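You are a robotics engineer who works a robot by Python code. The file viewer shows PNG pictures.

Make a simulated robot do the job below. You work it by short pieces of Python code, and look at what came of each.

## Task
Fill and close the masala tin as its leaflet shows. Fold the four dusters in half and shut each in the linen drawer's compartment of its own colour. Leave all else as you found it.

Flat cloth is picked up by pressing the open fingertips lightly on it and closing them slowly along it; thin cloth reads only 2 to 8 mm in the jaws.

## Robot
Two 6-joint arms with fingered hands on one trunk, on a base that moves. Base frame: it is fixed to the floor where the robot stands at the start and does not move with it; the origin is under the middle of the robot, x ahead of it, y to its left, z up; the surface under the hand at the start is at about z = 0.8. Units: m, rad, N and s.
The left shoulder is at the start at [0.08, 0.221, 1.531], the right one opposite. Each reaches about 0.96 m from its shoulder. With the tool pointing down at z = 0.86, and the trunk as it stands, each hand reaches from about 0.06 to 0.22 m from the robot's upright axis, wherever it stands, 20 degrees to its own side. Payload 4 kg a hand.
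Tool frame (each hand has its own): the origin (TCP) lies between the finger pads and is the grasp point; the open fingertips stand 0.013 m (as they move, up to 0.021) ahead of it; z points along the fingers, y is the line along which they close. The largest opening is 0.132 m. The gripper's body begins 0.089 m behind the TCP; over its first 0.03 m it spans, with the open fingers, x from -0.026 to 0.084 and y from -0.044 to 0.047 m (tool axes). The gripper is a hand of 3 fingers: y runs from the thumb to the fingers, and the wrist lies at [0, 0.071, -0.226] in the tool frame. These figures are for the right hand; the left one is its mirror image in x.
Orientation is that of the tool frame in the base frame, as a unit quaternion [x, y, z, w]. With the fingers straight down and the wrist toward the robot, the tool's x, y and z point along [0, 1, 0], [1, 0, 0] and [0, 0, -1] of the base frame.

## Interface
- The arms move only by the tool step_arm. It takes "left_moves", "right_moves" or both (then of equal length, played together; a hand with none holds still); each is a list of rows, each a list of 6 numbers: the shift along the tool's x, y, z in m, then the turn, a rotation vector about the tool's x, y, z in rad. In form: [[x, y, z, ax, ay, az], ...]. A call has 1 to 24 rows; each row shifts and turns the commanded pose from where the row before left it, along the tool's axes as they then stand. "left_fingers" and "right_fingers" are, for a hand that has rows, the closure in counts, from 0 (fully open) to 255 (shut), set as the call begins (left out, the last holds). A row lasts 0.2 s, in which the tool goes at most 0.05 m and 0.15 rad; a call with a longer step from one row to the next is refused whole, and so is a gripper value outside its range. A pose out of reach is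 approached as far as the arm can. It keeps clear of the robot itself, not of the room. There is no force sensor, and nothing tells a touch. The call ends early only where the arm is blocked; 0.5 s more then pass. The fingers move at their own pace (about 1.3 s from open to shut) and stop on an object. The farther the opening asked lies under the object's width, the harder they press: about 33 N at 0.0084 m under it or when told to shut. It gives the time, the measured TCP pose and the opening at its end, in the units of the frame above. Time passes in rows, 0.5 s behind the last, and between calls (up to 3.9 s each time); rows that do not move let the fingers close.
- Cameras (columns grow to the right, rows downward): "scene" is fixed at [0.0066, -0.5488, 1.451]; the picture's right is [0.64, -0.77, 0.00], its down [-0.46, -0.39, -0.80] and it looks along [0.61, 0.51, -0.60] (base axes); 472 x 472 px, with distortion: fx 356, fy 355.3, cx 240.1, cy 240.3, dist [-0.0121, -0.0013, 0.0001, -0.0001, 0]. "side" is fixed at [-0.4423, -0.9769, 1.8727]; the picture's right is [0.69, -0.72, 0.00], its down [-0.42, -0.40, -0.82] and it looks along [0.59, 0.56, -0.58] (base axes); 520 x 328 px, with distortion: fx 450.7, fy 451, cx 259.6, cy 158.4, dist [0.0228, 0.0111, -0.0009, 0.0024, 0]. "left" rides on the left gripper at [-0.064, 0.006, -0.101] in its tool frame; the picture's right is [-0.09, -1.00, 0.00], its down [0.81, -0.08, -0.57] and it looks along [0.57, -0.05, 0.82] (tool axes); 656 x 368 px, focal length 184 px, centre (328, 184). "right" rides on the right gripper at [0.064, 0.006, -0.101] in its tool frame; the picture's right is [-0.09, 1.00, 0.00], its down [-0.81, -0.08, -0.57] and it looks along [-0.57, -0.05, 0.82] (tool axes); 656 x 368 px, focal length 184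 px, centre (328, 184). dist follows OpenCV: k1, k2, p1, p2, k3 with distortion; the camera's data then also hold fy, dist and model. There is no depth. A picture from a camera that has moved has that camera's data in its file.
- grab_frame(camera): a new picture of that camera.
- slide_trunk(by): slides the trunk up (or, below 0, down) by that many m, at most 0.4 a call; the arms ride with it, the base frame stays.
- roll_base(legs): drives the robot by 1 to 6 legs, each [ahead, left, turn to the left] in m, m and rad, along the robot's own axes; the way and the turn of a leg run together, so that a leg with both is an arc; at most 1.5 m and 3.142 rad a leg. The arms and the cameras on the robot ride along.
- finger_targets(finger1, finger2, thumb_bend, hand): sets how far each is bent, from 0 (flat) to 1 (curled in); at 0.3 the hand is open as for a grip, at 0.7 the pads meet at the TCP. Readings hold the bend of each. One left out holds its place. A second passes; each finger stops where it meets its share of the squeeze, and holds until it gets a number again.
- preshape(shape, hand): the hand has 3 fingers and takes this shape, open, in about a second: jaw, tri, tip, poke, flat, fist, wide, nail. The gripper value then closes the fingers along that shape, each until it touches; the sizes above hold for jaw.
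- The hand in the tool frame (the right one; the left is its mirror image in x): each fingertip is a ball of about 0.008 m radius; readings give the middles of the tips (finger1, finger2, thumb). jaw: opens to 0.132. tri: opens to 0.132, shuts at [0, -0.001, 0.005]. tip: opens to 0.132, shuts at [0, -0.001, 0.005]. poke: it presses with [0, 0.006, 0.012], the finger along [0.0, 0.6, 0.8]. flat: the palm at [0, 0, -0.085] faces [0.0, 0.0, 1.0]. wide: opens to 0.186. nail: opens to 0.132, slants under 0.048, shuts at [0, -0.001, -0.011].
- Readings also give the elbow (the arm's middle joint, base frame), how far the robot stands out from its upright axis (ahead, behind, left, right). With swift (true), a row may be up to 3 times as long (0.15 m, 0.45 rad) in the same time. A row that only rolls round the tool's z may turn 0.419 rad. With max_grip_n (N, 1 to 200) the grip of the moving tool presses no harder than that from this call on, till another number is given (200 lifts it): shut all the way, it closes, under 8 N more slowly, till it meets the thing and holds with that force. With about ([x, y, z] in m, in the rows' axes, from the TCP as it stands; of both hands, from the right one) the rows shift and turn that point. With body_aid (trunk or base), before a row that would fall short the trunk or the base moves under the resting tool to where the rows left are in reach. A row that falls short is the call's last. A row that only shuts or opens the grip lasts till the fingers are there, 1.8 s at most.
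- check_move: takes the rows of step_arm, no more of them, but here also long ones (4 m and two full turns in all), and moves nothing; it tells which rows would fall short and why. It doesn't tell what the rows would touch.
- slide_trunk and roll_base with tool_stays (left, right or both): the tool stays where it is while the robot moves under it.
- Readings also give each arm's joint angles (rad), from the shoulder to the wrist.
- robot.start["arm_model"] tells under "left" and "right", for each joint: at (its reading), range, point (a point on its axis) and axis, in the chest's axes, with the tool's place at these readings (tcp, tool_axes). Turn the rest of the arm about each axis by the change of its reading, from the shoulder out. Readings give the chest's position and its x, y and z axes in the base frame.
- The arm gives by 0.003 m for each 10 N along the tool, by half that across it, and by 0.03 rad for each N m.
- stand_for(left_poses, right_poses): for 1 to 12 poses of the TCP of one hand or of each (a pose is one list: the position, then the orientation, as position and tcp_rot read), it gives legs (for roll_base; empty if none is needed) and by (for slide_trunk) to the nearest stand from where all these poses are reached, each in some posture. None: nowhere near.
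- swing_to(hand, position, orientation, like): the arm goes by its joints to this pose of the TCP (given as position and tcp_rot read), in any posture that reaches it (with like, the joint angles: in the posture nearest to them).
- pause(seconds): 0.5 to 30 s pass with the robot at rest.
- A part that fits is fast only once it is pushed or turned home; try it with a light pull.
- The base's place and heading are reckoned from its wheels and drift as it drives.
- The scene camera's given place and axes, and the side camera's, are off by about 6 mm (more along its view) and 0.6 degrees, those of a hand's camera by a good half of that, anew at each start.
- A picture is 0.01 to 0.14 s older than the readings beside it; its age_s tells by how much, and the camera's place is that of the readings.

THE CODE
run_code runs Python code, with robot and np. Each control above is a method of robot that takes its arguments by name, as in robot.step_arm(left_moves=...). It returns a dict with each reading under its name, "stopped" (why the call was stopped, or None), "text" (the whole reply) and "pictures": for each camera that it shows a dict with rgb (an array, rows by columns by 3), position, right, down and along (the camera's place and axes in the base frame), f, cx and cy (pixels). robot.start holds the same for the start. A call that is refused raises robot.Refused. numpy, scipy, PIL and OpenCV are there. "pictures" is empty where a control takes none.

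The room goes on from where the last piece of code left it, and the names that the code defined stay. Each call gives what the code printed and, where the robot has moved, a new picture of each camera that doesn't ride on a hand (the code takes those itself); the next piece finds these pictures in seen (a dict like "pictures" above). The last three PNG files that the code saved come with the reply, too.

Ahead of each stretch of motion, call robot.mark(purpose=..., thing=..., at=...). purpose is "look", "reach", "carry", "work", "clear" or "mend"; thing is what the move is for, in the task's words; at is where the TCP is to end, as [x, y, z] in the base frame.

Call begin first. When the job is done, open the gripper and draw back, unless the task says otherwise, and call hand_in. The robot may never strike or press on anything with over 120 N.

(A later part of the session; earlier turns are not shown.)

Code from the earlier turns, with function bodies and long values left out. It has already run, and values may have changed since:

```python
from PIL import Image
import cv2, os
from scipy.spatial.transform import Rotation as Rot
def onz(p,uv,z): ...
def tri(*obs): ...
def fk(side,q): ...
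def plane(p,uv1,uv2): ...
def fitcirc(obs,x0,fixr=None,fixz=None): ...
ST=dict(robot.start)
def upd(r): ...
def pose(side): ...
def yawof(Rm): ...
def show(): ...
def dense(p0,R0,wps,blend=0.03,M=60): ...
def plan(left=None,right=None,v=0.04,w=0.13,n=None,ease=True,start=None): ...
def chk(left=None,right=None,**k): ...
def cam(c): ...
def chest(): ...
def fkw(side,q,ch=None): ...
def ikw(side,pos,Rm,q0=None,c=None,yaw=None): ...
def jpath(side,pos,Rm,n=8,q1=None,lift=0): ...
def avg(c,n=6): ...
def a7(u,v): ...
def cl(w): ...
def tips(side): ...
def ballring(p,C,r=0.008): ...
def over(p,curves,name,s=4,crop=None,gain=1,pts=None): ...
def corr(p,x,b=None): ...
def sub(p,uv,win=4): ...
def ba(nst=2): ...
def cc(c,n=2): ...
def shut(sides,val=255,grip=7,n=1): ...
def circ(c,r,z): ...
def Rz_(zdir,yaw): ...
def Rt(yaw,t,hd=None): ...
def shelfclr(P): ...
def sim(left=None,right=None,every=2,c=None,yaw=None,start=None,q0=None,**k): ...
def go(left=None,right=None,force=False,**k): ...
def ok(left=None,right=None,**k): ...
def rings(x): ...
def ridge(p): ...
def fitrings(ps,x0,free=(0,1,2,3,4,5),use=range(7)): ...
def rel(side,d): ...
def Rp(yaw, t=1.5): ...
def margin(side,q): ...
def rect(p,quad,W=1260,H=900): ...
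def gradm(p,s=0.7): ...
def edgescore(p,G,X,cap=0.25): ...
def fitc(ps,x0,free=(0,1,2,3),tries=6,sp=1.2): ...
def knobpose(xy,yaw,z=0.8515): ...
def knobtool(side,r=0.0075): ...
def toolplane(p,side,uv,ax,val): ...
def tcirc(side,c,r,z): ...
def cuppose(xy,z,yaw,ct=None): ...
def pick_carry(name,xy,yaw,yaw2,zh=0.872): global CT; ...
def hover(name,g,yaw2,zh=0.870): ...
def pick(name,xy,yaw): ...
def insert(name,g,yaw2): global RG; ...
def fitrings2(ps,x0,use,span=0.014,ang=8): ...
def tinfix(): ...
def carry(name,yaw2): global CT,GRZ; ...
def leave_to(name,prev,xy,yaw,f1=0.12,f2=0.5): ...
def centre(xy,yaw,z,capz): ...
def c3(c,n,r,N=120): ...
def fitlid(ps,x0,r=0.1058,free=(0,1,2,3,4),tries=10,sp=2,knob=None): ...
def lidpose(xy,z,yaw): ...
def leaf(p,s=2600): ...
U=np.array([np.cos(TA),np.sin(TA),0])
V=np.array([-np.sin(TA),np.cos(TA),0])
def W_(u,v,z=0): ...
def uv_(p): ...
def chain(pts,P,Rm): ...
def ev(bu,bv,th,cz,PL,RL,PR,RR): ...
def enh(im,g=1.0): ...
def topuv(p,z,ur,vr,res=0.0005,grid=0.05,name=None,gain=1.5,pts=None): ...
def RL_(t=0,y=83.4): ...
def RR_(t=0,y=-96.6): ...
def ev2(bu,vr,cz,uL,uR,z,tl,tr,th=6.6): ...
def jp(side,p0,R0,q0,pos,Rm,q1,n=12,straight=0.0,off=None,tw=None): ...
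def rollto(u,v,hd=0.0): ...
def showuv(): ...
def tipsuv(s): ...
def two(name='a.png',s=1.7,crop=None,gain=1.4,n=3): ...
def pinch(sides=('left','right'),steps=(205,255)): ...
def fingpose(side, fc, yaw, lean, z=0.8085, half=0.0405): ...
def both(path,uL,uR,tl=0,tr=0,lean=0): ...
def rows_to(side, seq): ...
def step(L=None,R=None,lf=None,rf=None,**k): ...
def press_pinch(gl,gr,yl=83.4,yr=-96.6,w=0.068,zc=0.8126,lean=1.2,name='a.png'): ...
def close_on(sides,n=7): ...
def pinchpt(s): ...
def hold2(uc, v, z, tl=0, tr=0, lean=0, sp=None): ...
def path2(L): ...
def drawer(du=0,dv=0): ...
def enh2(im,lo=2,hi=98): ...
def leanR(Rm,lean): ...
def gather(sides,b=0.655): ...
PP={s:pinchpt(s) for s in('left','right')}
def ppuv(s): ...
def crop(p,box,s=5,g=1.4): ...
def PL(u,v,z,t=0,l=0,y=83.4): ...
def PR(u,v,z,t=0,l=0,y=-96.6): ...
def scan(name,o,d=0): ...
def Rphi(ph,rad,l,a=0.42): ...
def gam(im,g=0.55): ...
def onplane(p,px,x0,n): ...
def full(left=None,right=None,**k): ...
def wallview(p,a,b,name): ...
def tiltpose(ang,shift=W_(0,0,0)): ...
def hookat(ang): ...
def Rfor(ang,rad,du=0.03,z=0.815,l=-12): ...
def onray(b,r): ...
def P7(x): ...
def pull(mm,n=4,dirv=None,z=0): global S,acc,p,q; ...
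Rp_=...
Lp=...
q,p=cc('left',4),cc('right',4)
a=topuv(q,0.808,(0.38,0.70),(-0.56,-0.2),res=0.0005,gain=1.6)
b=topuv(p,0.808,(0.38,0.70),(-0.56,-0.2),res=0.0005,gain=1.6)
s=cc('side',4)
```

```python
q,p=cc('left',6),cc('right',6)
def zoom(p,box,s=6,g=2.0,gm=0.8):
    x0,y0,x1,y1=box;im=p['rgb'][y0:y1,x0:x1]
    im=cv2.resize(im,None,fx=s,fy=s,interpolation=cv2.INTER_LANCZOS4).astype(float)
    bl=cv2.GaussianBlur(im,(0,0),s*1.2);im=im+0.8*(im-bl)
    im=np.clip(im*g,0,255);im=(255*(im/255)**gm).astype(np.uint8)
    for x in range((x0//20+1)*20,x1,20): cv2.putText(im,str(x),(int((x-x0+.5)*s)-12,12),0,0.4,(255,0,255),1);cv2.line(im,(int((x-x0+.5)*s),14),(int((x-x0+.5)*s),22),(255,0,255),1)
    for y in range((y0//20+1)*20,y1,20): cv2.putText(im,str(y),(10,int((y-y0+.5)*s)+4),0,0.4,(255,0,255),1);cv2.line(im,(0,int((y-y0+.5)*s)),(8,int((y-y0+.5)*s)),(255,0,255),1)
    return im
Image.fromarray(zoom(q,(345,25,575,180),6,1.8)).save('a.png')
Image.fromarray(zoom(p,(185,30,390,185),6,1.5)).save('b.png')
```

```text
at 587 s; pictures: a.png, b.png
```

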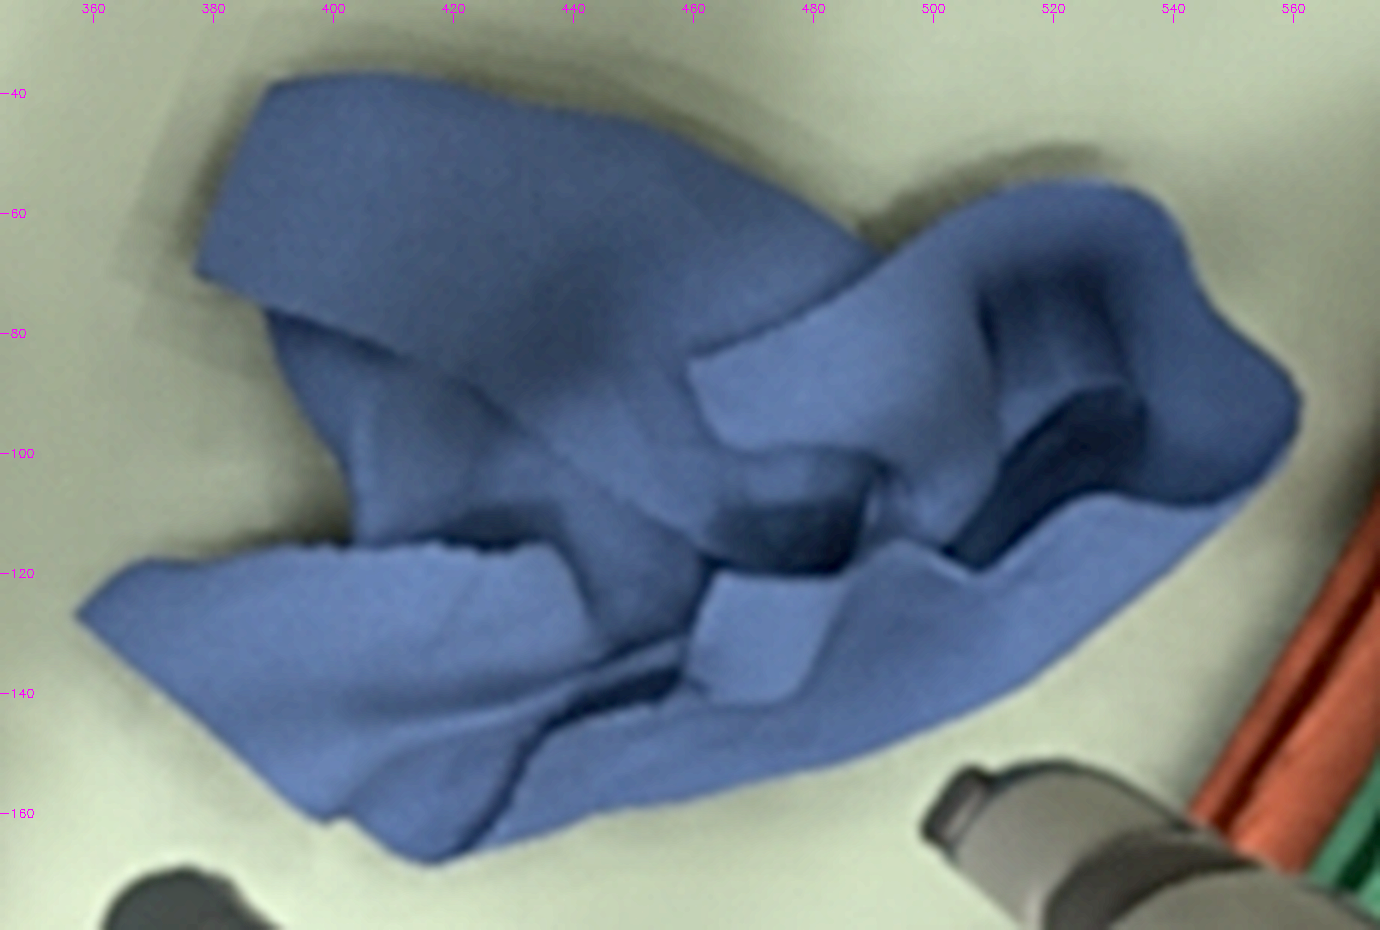

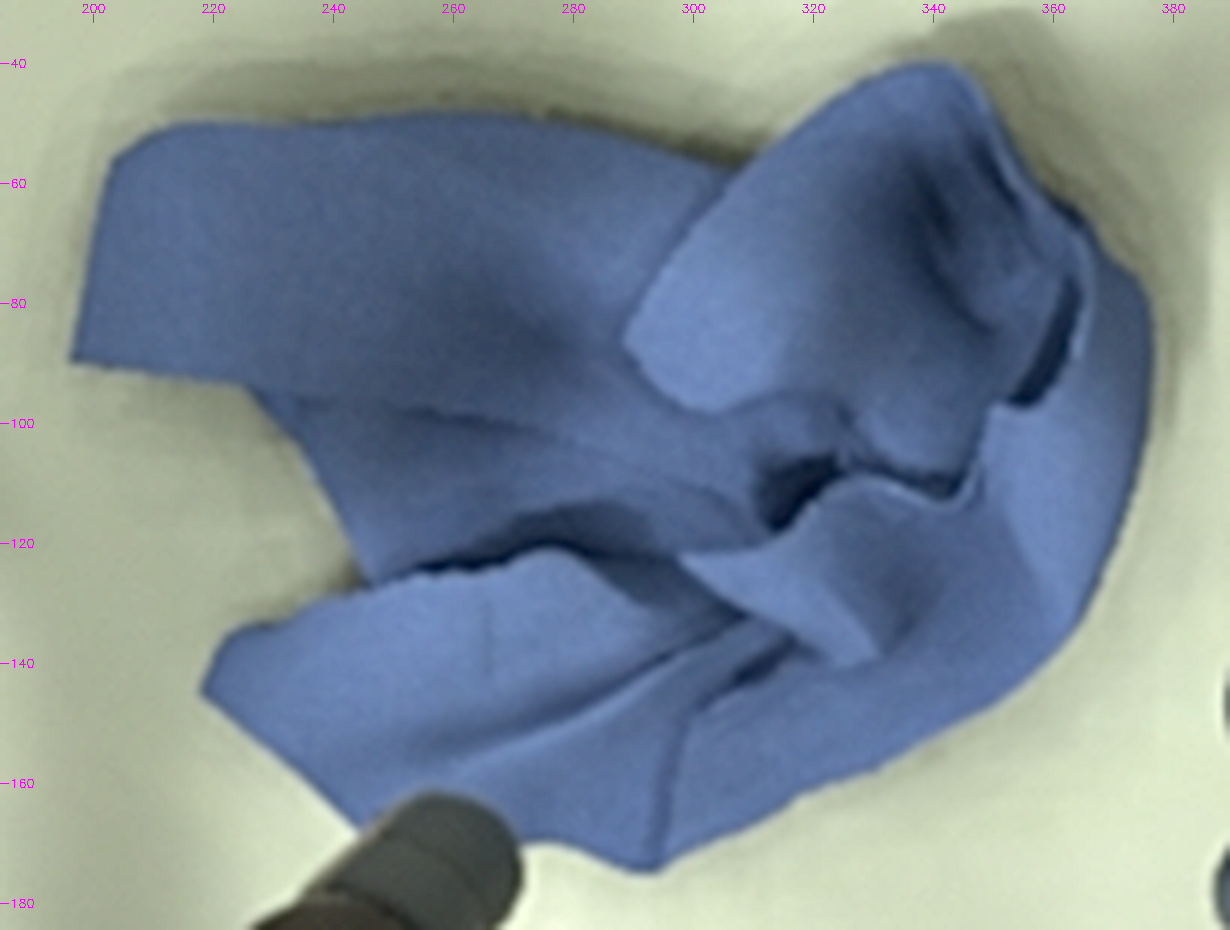

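```python
F={'A':((377,70),(196,90)),'A2':((390,39),(203,56)),'B':((357,127),(218,145)),'B2':((368,118),(223,135)),'Bj':((436,115),(277,121)),'C':((459,85),(288,86)),'D':((464,120),(297,122)),'D2':((477,141),(329,140)),'low':((416,168),(292,174)),'cupfar':((525,55),(340,40)),'x':((388,76),(226,94))}
for k,(a,b) in F.items():
    X,e=tri((q,np.array(a,float)),(p,np.array(b,float)));print(k,uv_(X),e)
print(ST['robot x, y, heading'])
```

```text
A [ 0.5689 -0.2967  0.8203] [array([-0.1,  0.5]), array([-0.2, -0.5])]
A2 [ 0.6003 -0.3078  0.8067] [array([-0.1,  0.4]), array([-0.2, -0.4])]
B [ 0.5062 -0.2881  0.8014] [array([-0. ,  0.2]), array([-0.1, -0.2])]
B2 [ 0.5186 -0.3     0.8034] [array([-0. ,  0.3]), array([-0.1, -0.3])]
Bj [ 0.5308 -0.3761  0.8201] [array([-0.1,  0.3]), array([-0.1, -0.3])]
C [ 0.5644 -0.3938  0.8155] [array([-0.1,  0.2]), array([-0.1, -0.2])]
D [ 0.5292 -0.4012  0.8347] [array([-0.1,  0.2]), array([-0. , -0.2])]
D2 [ 0.5064 -0.4329  0.8268] [array([-0.1,  0.5]), array([-0.1, -0.5])]
low [ 0.4602 -0.379   0.8078] [array([ 0. , -0.3]), array([0. , 0.3])]
cupfar [ 0.5982 -0.4512  0.8178] [array([ 0. , -0.1]), array([0. , 0.1])]
x [ 0.5654 -0.316   0.7986] [array([-0.3,  2.1]), array([-0.8, -2. ])]
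[-0.0742, -0.2674, 0.043]
at 587 s; pictures: none, as the robot has not moved
```

```python
yawA=108;ln=33
RA=Rp(yawA,-ln);print(RA.round(2))
hd=np.radians(yawA+6.6);dA=np.array([np.cos(hd),np.sin(hd)])
pin=np.array([0.583,-0.326]);half=0.026
zf=0.8100
zp=zf+half*np.sin(np.radians(ln))
def tcpA(off,dz=0): 
    c=pin+off*dA;return W_(c[0],c[1],zp+dz)-RA@np.array([0,0,0.006])
pre=tcpA(0.028,0.004)
Lp=[(tcpA(0.04,0.05),RA),(pre,RA)]
Rp_=[(W_(0.51,-0.53,0.95),RR_(10))]
print(full(Lp,Rp_))
sim(Lp+[(tcpA(0),RA)],Rp_,every=3)
print(ST['left_fingertips'],ST['left_width'])
```

```text
[[-0.95 -0.26  0.17]
 [-0.31  0.8  -0.52]
 [ 0.   -0.54 -0.84]]
every row is in reach
left fingertips at the last pose, as now bent (base frame): [[0.534, -0.334, 0.811], [0.511, -0.342, 0.811], [0.54, -0.39, 0.849]]
right fingertips at the last pose, as now bent (base frame): [[0.453, -0.632, 0.946], [0.429, -0.629, 0.942], [0.452, -0.538, 0.945]]
l 0 [ 0.458 -0.302  0.943] q [-0.44  0.28  1.72  0.62 -1.61  1.94] e 0.000 wr [ 0.43 -0.23  1.17] el [ 0.13 -0.1   1.06] shelf 0.225
l 3 [ 0.488 -0.323  0.916] q [-0.37  0.28  1.57  0.83 -1.35  1.94] e 0.000 wr [ 0.45 -0.2   1.11] el [ 0.13 -0.09  1.06] shelf 0.244
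l 6 [ 0.526 -0.348  0.882] q [-0.31  0.3   1.31  1.18 -1.05  1.8 ] e 0.000 wr [ 0.47 -0.18  1.04] el [ 0.14 -0.09  1.06] shelf 0.299
l 9 [ 0.541 -0.388  0.829] q [-0.38  0.42  0.97  1.34 -0.91  1.57] e 0.000 wr [ 0.48 -0.21  0.98] el [ 0.17 -0.11  1.08] shelf 0.342
r 0 [ 0.455 -0.492  0.93 ] q [ 0.22  0.1   1.93  0.73 -1.82  1.71] e 0.000 wr [ 0.41 -0.56  1.15] el [ 0.09 -0.5   1.04] shelf 0.217
r 3 [ 0.452 -0.522  0.937] q [ 0.29  0.11  1.93  0.76 -1.88  1.67] e 0.000 wr [ 0.41 -0.59  1.16] el [ 0.09 -0.51  1.04] shelf 0.213
r 6 [ 0.448 -0.558  0.944] q [ 0.38  0.13  1.92  0.78 -1.95  1.63] e 0.000 wr [ 0.4  -0.62  1.17] el [ 0.1  -0.52  1.04] shelf 0.207
r 9 [ 0.446 -0.585  0.95 ] q [ 0.45  0.16  1.91  0.8  -1.99  1.59] e 0.000 wr [ 0.4  -0.65  1.17] el [ 0.11 -0.53  1.04] shelf 0.203
arm-arm [0.19 0.2  0.21 0.23 0.25 0.27 0.29 0.3  0.31 0.3 ]
[[-0.0124, 0.0327, 0.0069], [0.0121, 0.0328, 0.0056], [-0.0004, -0.0343, 0.0045]] 0.0488
at 587 s; pictures: scene, side
```

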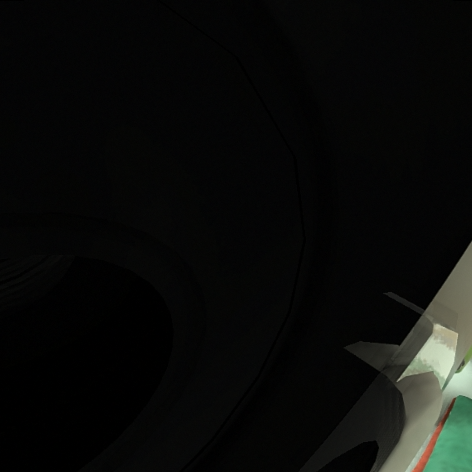

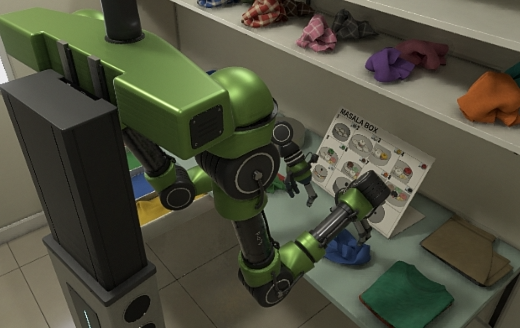

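```python
robot.mark(purpose='reach',thing='blue duster (corner)',at=[float(x) for x in tcpA(0)])
go(Lp,None,lf=cl(0.036),v=0.03)
print(tipsuv('left').round(4))
q,p=cc('left',3),cc('right',3)
Image.fromarray(np.vstack([zoom(q,(228,70,458,230),4,1.8),zoom(p,(130,20,360,180),4,1.5)])).save('a.png')
```

```text
left 9 rows; at [ 0.5301 -0.3603  0.8332] err mm [-1.9  0.8  0. ] deg 0.3 w 0.0358
[[ 0.5712 -0.2751  0.8146]
 [ 0.5494 -0.2847  0.8152]
 [ 0.5784 -0.3198  0.8444]]
at 589 s; pictures: scene, side, a.png
```

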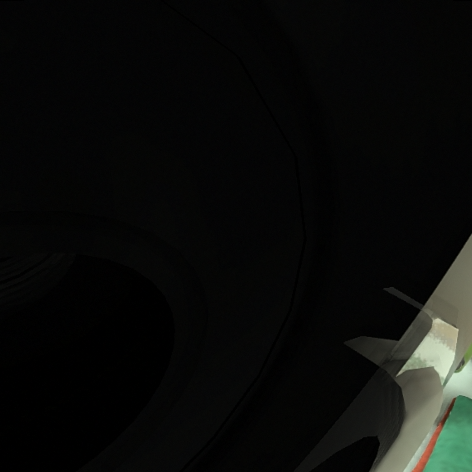

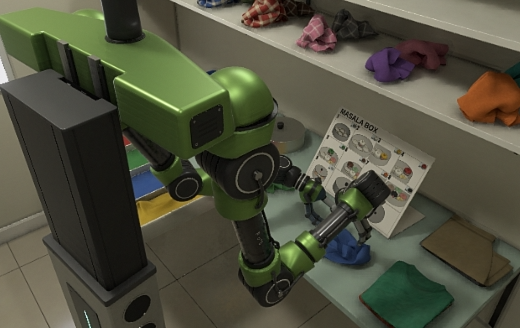

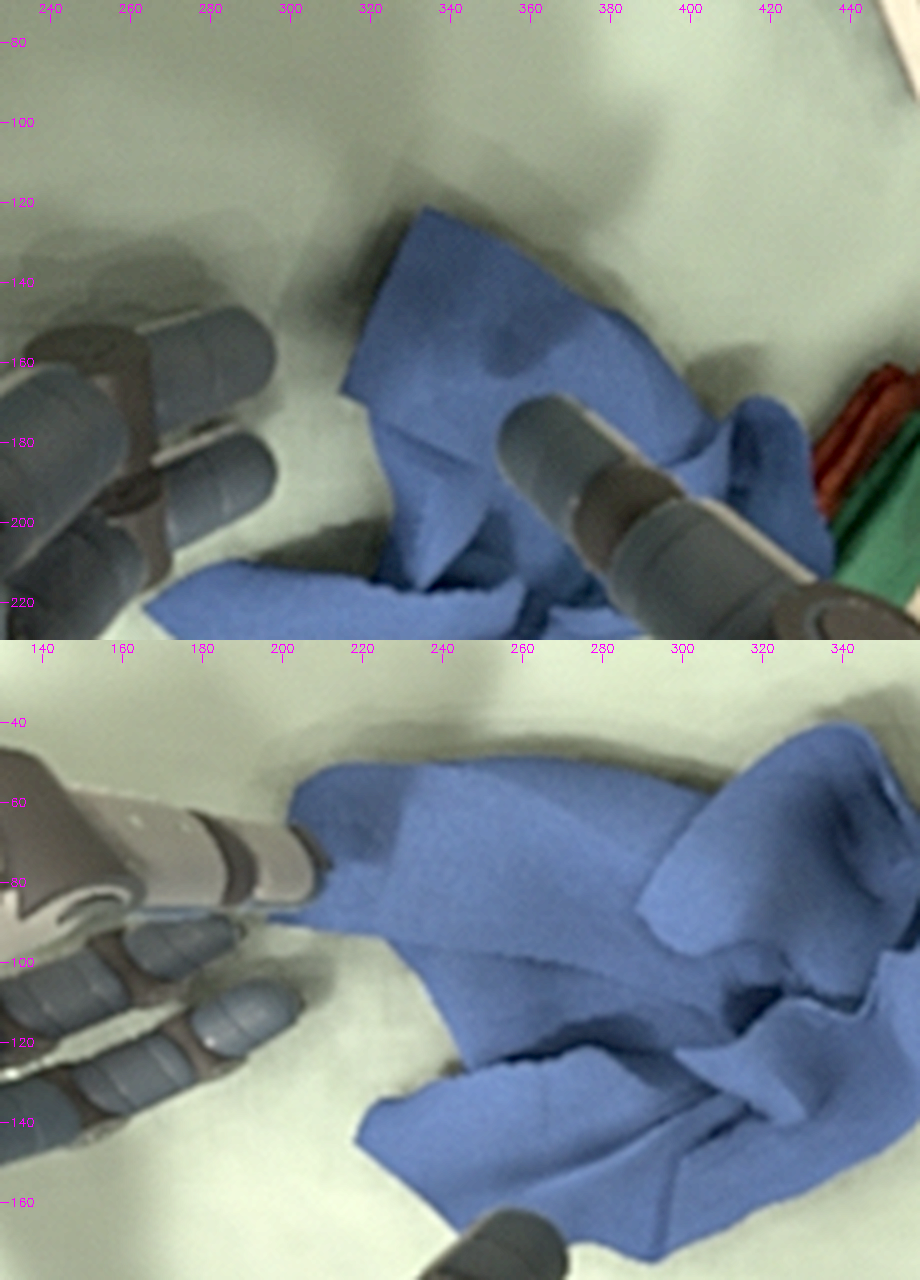

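```python
X,e=tri((q,np.array([313,166.])),(p,np.array([196,90.])));print(uv_(X),e)
X2,e=tri((q,np.array([333,121.])),(p,np.array([203,56.])));print(uv_(X2),e)
go([(tcpA(0.014,0.0)+0.001*U,RA),(tcpA(0)+0.001*U,RA)],None,v=0.015)
print(tipsuv('left').round(4))
q1=cc('left',2)
close_on(['left'],n=4)
q,p=cc('left',3),cc('right',3)
Image.fromarray(np.vstack([np.hstack([zoom(q1,(228,70,458,230),3,1.8),zoom(q,(228,70,458,230),3,1.8)]),np.hstack([zoom(p,(130,20,360,180),3,1.5)]*2)])).save('a.png')
```

```text
[ 0.5701 -0.2969  0.82  ] [array([-1.2,  1.7]), array([-0. , -1.5])]
[ 0.6019 -0.3074  0.8059] [array([-1.4,  1.9]), array([-0.4, -1.9])]
left 4 rows; at [ 0.5409 -0.3883  0.8288] err mm [-0.8 -0.4 -0.4] deg 0.2 w 0.0358
[[ 0.5853 -0.3016  0.8103]
 [ 0.5635 -0.3111  0.8107]
 [ 0.5922 -0.3464  0.84  ]]
left t 592.7 w 0.0001 z 0.8288 [[-0.0122, 0.0015, 0.0055], [0.0123, 0.0014, 0.0037], [0.0, -0.0039, 0.0014]]
at 593 s; pictures: scene, side, a.png
```

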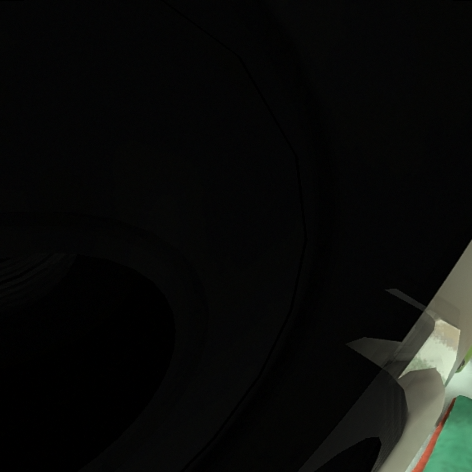

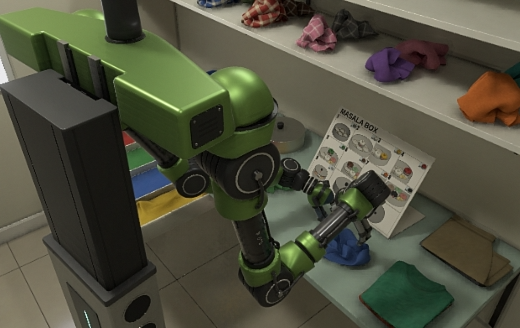

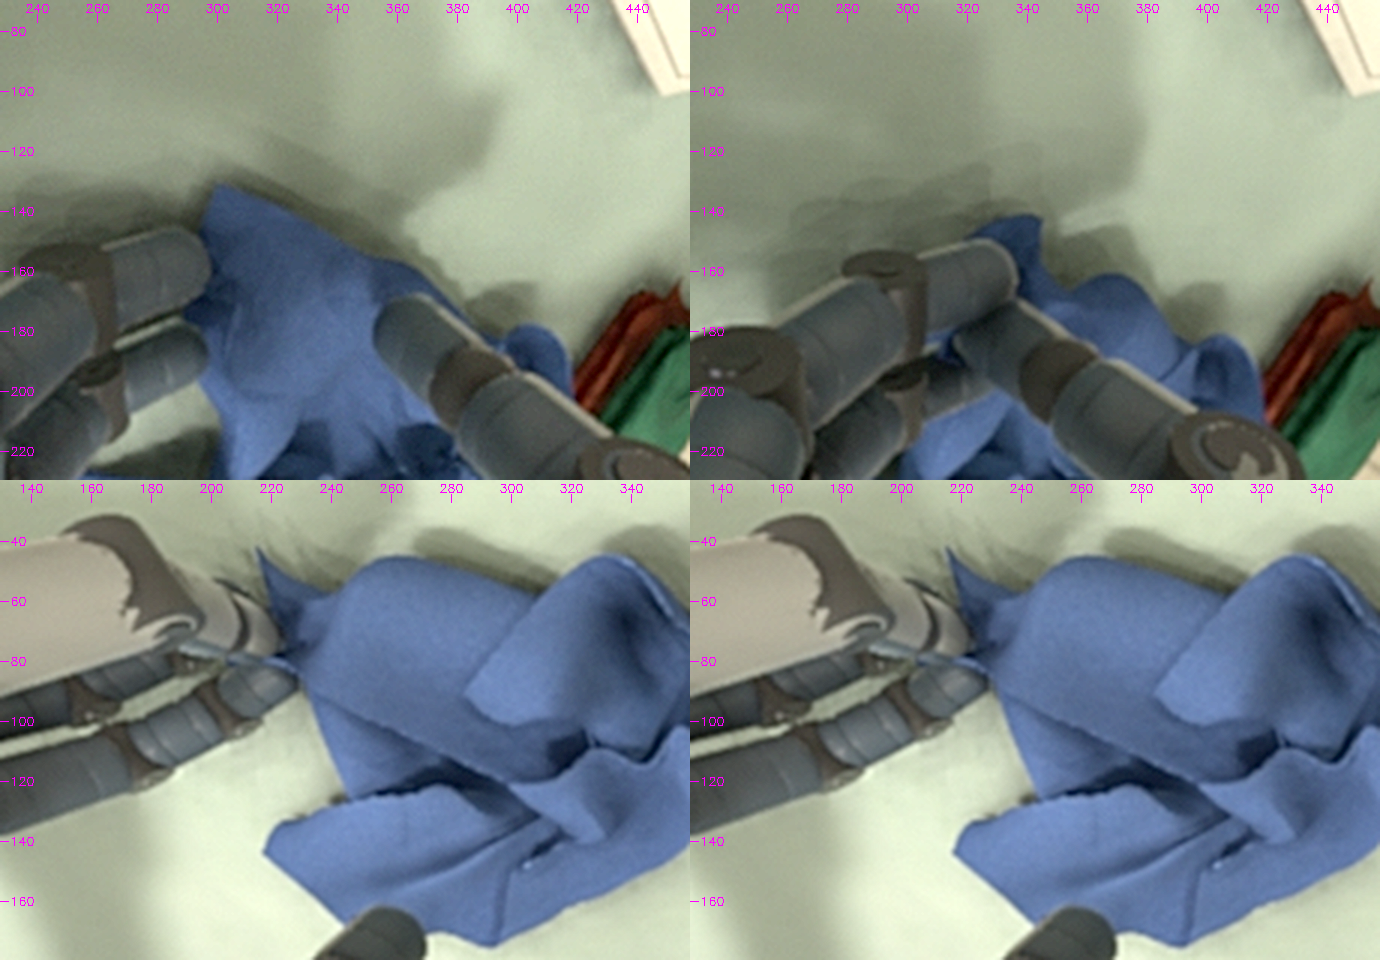

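```python
q,p=cc('left',6),cc('right',6)
Image.fromarray(np.hstack([zoom(q,(285,125,385,235),7,2.2),zoom(p,(170,20,270,130),7,1.6)])).save('a.png')
```

```text
at 593 s; pictures: a.png
```

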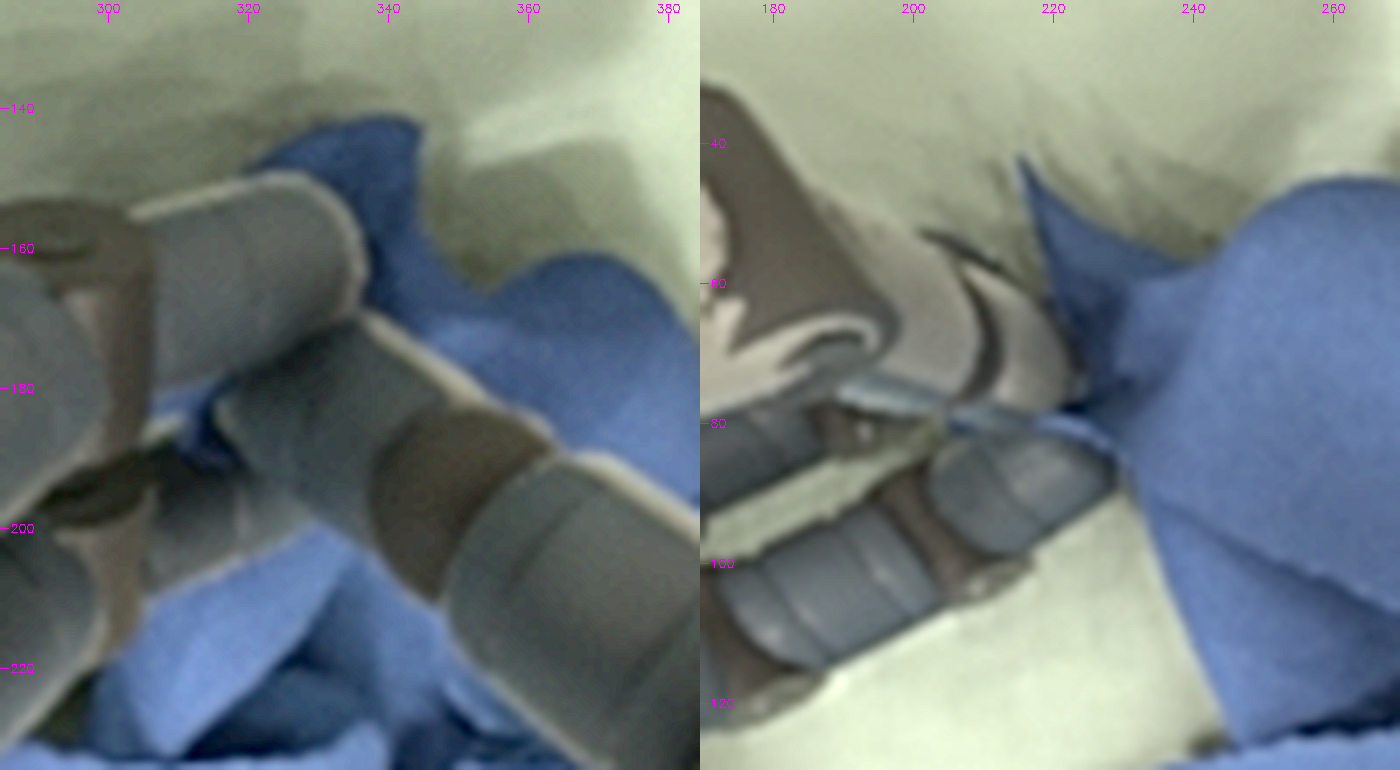

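```python
PP['left']=pinchpt('left')
def PA(u,v,z,yaw=108,ln=0,tilt=0):
    Rm=Rot.from_rotvec(-V*np.radians(tilt)).as_matrix()@Rp(yaw,-ln);return (W_(u,v,z)-Rm@PP['left'],Rm)
print(PA(0.57,-0.36,1.1,112,0,30)[1][:,2])
robot.mark(purpose='work',thing='blue duster (spread it)',at=[float(x) for x in PA(0.57,-0.34,1.14)[0]])
go([PA(0.578,-0.330,0.86,108,30),PA(0.57,-0.338,0.92,110,24)],None,v=0.025)
q,p=two()
```

```text
[ 0.4967 -0.0575 -0.866 ]
left 6 rows; at [ 0.5277 -0.399   0.9245] err mm [ 1.2 -0.1  1.8] deg 0.1 w 0.0001
at 595 s; pictures: scene, side, a.png
```

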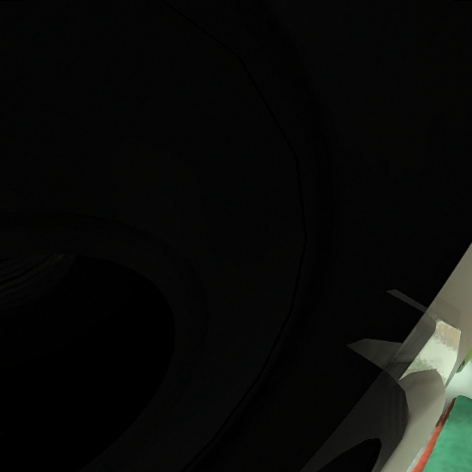

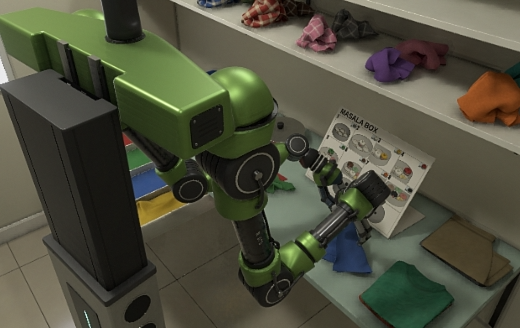

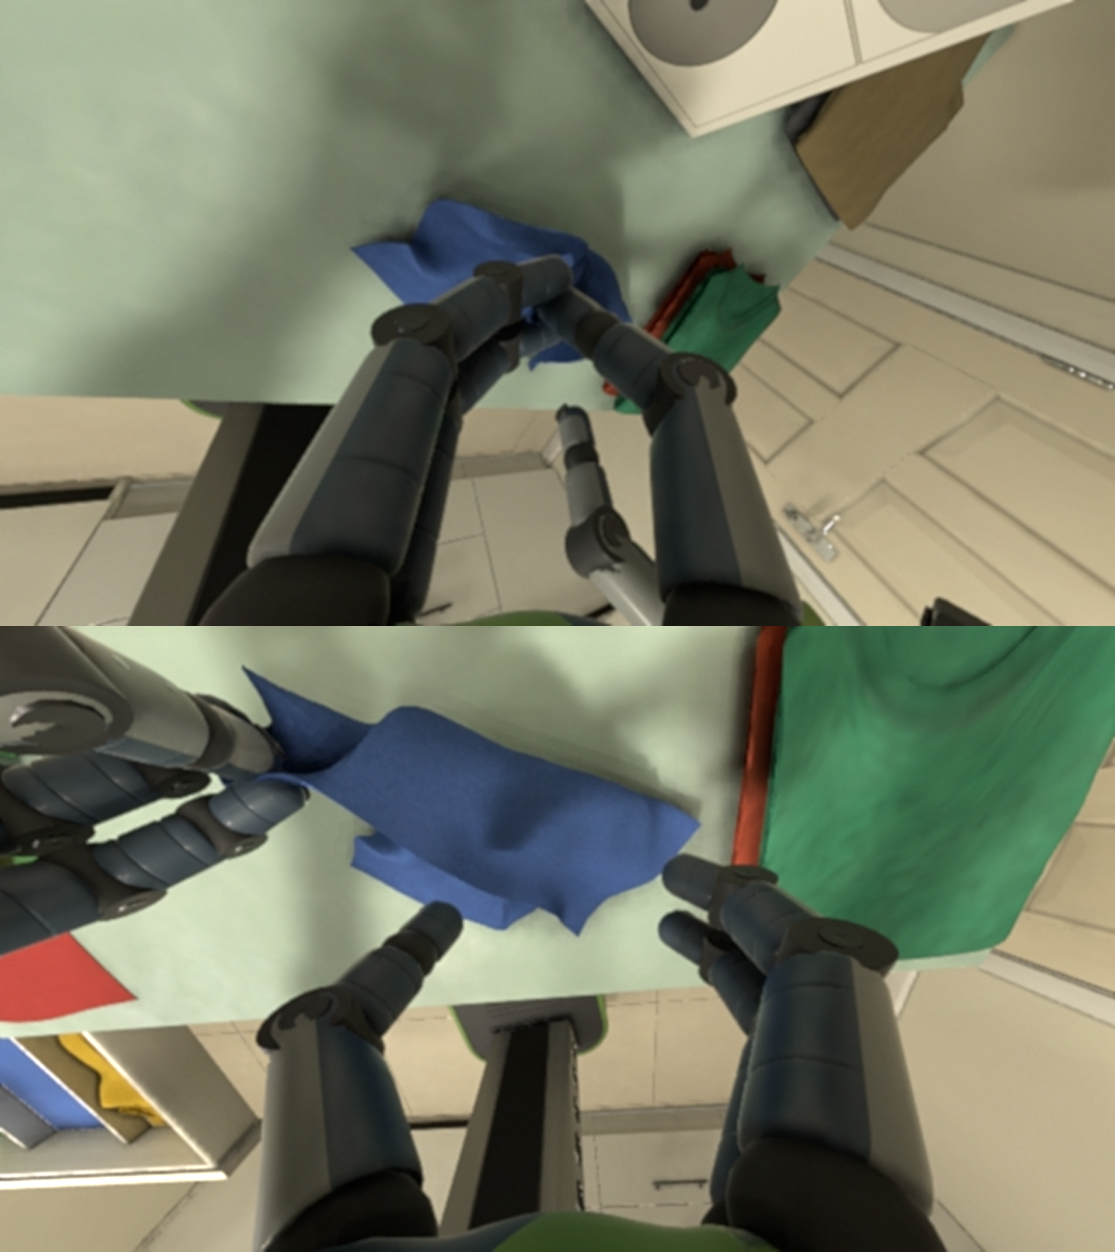

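```python
Lp=[PA(0.55,-0.34,1.0,112,14,10),PA(0.53,-0.34,1.135,114,5,22)]
Rr=[(W_(0.53,-0.50,0.945),RR_(10,-105)),(W_(0.55,-0.53,0.96),RR_(10,-118))]
print(ok(Lp,Rr));sim(Lp,Rr,every=3)
```

```text
every row is in reach
l 0 [ 0.528 -0.399  0.924] q [-0.45  0.39  1.38  0.88 -1.02  2.15] e 0.000 wr [ 0.47 -0.25  1.1 ] el [ 0.16 -0.12  1.07] shelf 0.237
l 3 [ 0.504 -0.399  1.016] q [-0.55  0.36  1.72  0.52 -1.18  2.42] e 0.000 wr [ 0.42 -0.28  1.2 ] el [ 0.14 -0.13  1.07] shelf 0.201
l 6 [ 0.488 -0.397  1.123] q [-0.64  0.45  1.94  0.29 -1.4   2.55] e 0.000 wr [ 0.38 -0.3   1.31] el [ 0.16 -0.16  1.08] shelf 0.163
l 7 [ 0.486 -0.397  1.138] q [-0.65  0.47  1.96  0.26 -1.43  2.56] e 0.000 wr [ 0.37 -0.31  1.32] el [ 0.16 -0.16  1.09] shelf 0.161
r 0 [ 0.456 -0.492  0.93 ] q [ 0.22  0.1   1.93  0.73 -1.82  1.71] e 0.000 wr [ 0.41 -0.56  1.15] el [ 0.09 -0.5   1.04] shelf 0.216
r 3 [ 0.471 -0.561  0.946] q [ 0.38  0.16  1.89  0.76 -1.83  1.75] e 0.000 wr [ 0.41 -0.62  1.17] el [ 0.11 -0.52  1.04] shelf 0.199
r 6 [ 0.484 -0.586  0.958] q [ 0.42  0.19  1.88  0.75 -1.76  1.87] e 0.000 wr [ 0.41 -0.64  1.18] el [ 0.12 -0.53  1.04] shelf 0.190
r 7 [ 0.485 -0.59   0.96 ] q [ 0.43  0.19  1.88  0.75 -1.75  1.89] e 0.000 wr [ 0.41 -0.65  1.18] el [ 0.12 -0.53  1.05] shelf 0.189
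arm-arm [0.15 0.16 0.18 0.2  0.21 0.24 0.25 0.26]
at 595 s; pictures: scene, side
```

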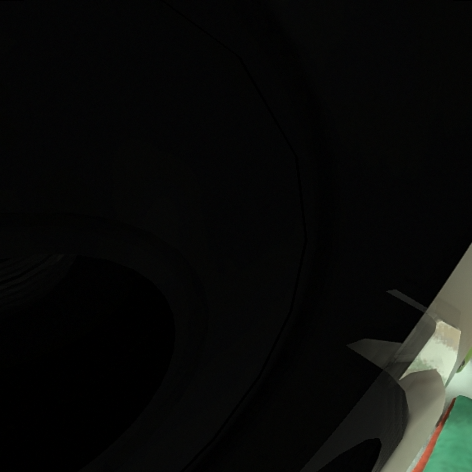

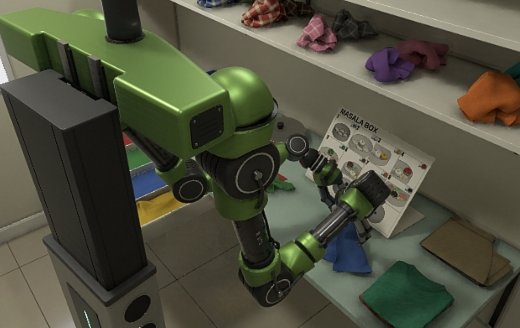

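```python
go(Lp,Rr,v=0.03)
q,p=two()
s=cc('side',4)
Image.fromarray(zoom(s,(270,110,430,300),5,1.4)).save('b.png')
```

```text
left 9 rows; at [ 0.486  -0.3995  1.1358] err mm [ 0.4 -2.4 -2.1] deg 0.2 w 0.0001
right 9 rows; at [ 0.485  -0.5891  0.9591] err mm [-0.4  0.6 -0.9] deg 0.5 w 0.0769
at 603 s; pictures: scene, side, a.png, b.png
```

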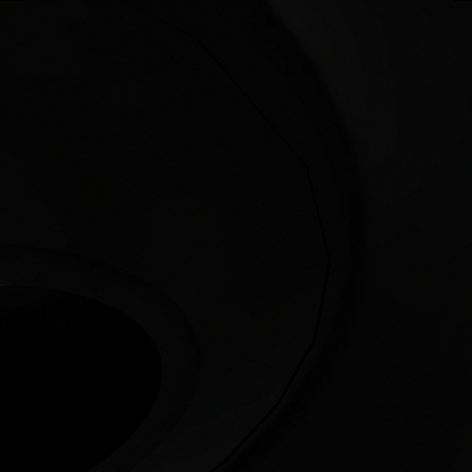

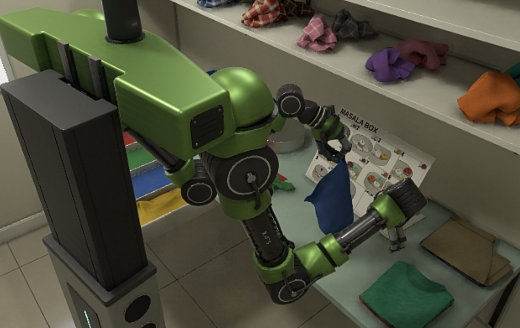

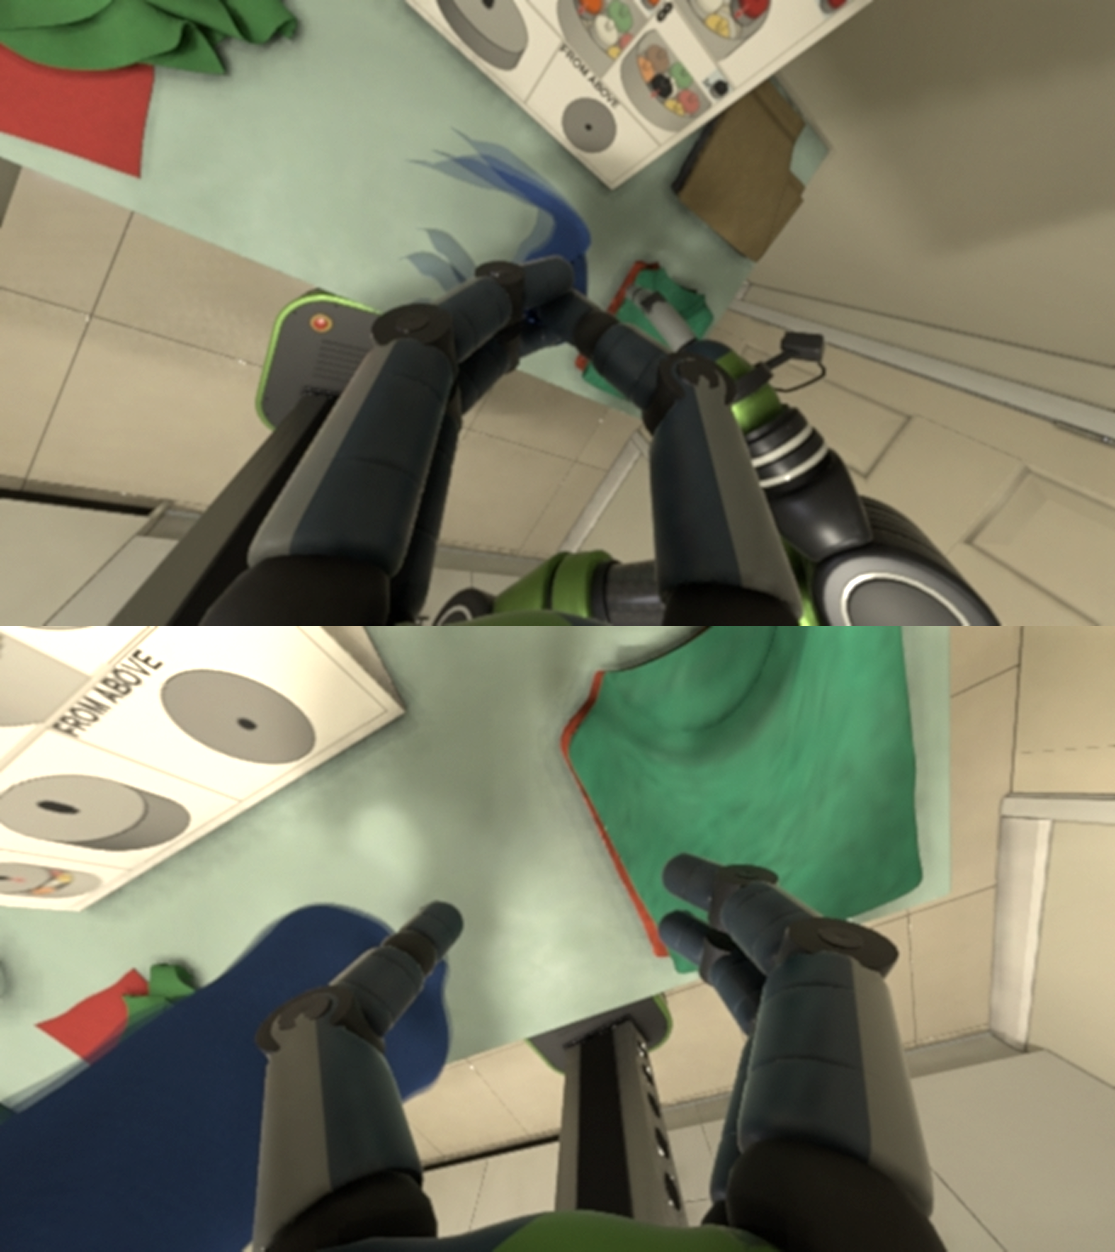

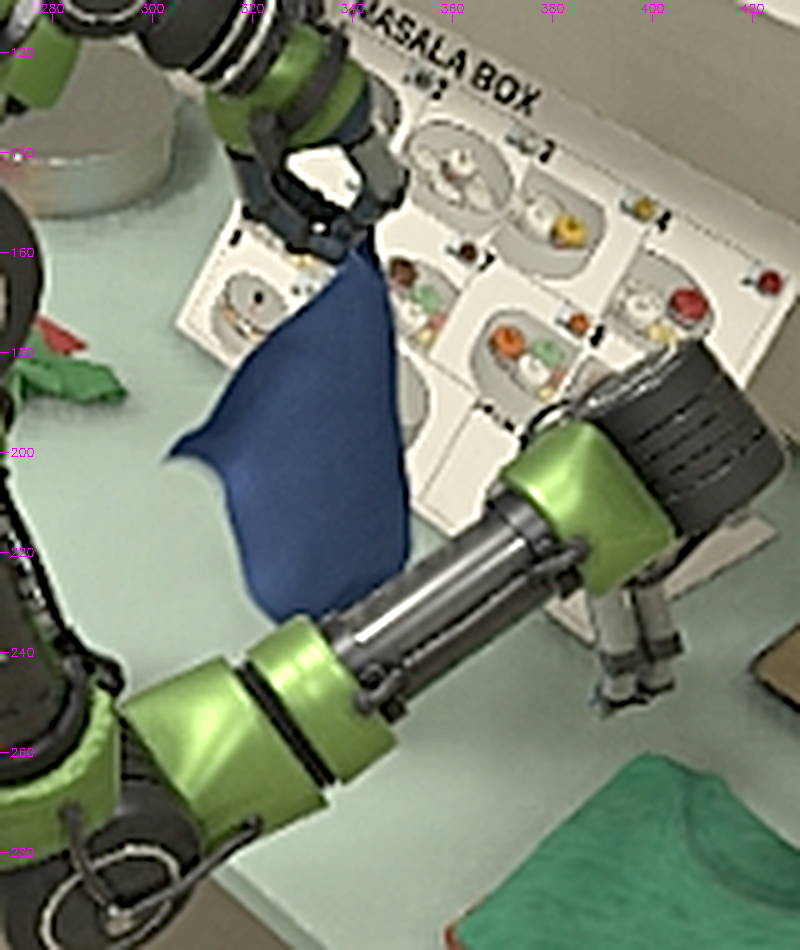

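```python
q,p=two(n=2,gain=1.7)
s=cc('side',4)
Image.fromarray(zoom(s,(270,110,430,300),4,1.4)).save('b.png')
print(ST['time'],ppuv('left'))
```

```text
597.4 [ 0.5305 -0.3422  1.1334]
at 605 s; pictures: a.png, b.png
```

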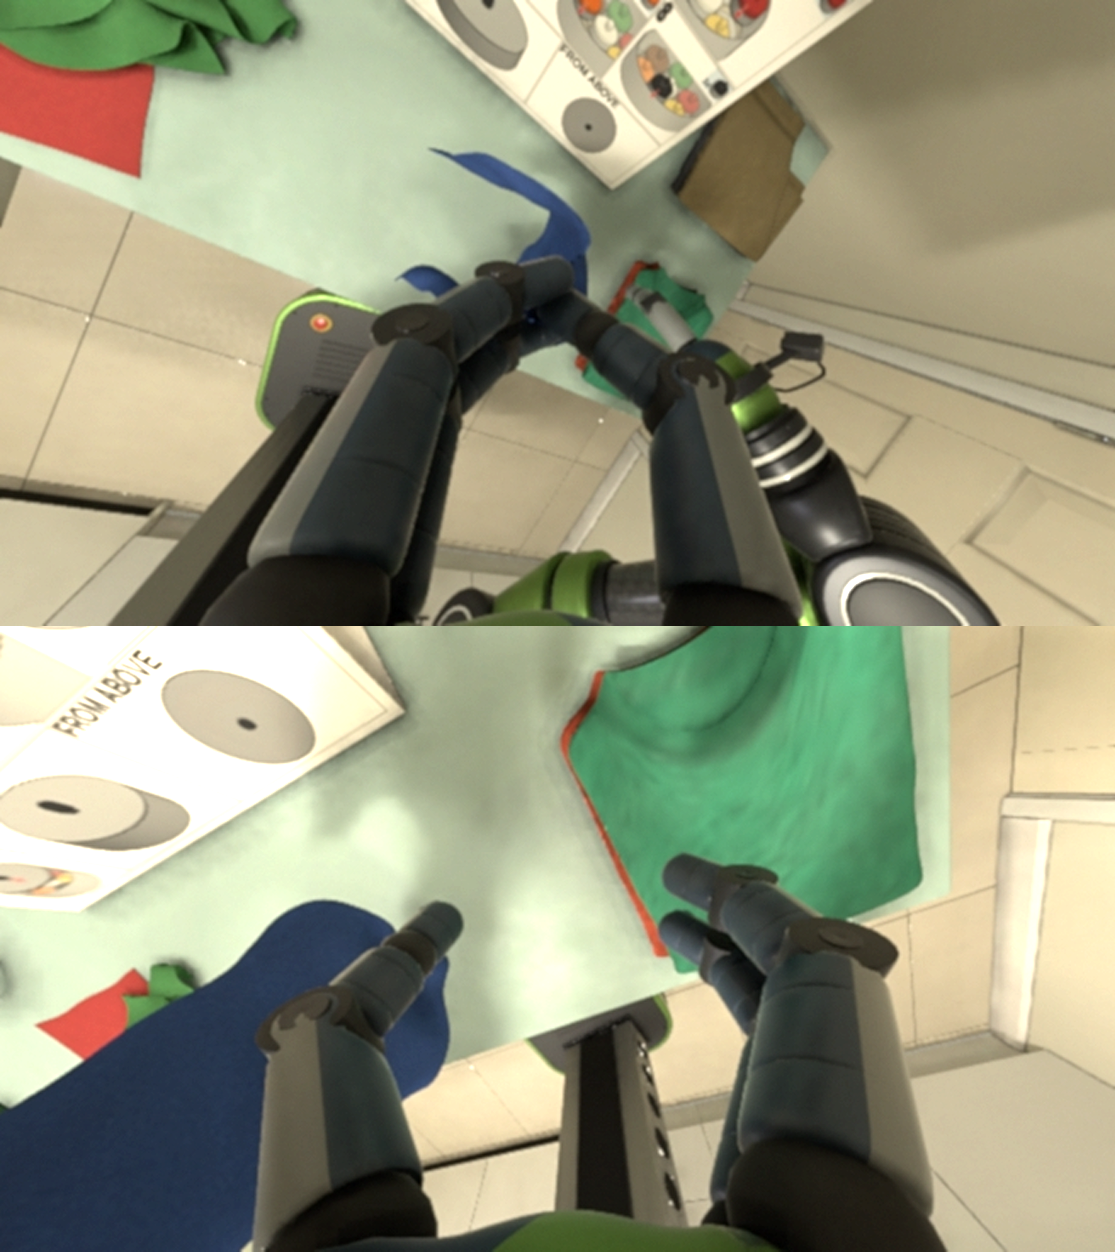

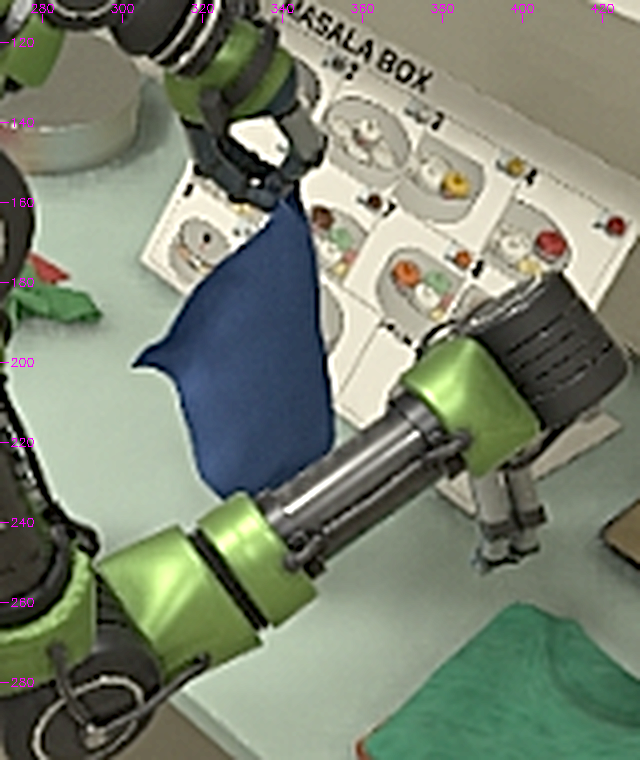

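```python
for px in [(320,276),(380,295),(443,340),(448,420),(430,465),(405,475),(240,335)]:
    px=np.array(px)/1.7
    print(px.round(),[uv_(onplane(p,px,W_(0.5,vv,0),V)).round(3).tolist() for vv in(-0.38,-0.35,-0.32)])
X,e=tri((q,np.array([398,279])/1.7),(s,np.array([302.5,200.8])));print('near corner',uv_(X),e)
for zz in(0.88,0.91,0.94): print(uv_(onz(q,np.array([429,149])/1.7,zz)))
Image.fromarray(np.hstack([zoom(p,(60,130,330,368),3,2.4),zoom(q,(210,60,380,298),3,2.2)])).save('a.png')
```

```text
[188. 162.] [[0.599, -0.38, 0.892], [0.601, -0.35, 0.862], [0.603, -0.32, 0.833]]
[224. 174.] [[0.569, -0.38, 0.86], [0.567, -0.35, 0.824], [0.564, -0.32, 0.789]]
[261. 200.] [[0.507, -0.38, 0.83], [0.494, -0.35, 0.79], [0.481, -0.32, 0.75]]
[264. 247.] [[0.461, -0.38, 0.885], [0.44, -0.35, 0.854], [0.419, -0.32, 0.823]]
[253. 274.] [[0.456, -0.38, 0.924], [0.435, -0.35, 0.899], [0.413, -0.32, 0.875]]
[238. 279.] [[0.47, -0.38, 0.941], [0.451, -0.35, 0.92], [0.431, -0.32, 0.898]]
[141. 197.] [[0.589, -0.38, 0.951], [0.59, -0.35, 0.931], [0.59, -0.32, 0.911]]
near corner [ 0.4642 -0.2785  0.9492] [array([-1.8,  0.2]), array([0.7, 0.3])]
[ 0.5808 -0.2464  0.88  ]
[ 0.5774 -0.2506  0.91  ]
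[ 0.574  -0.2548  0.94  ]
at 605 s; pictures: a.png
```

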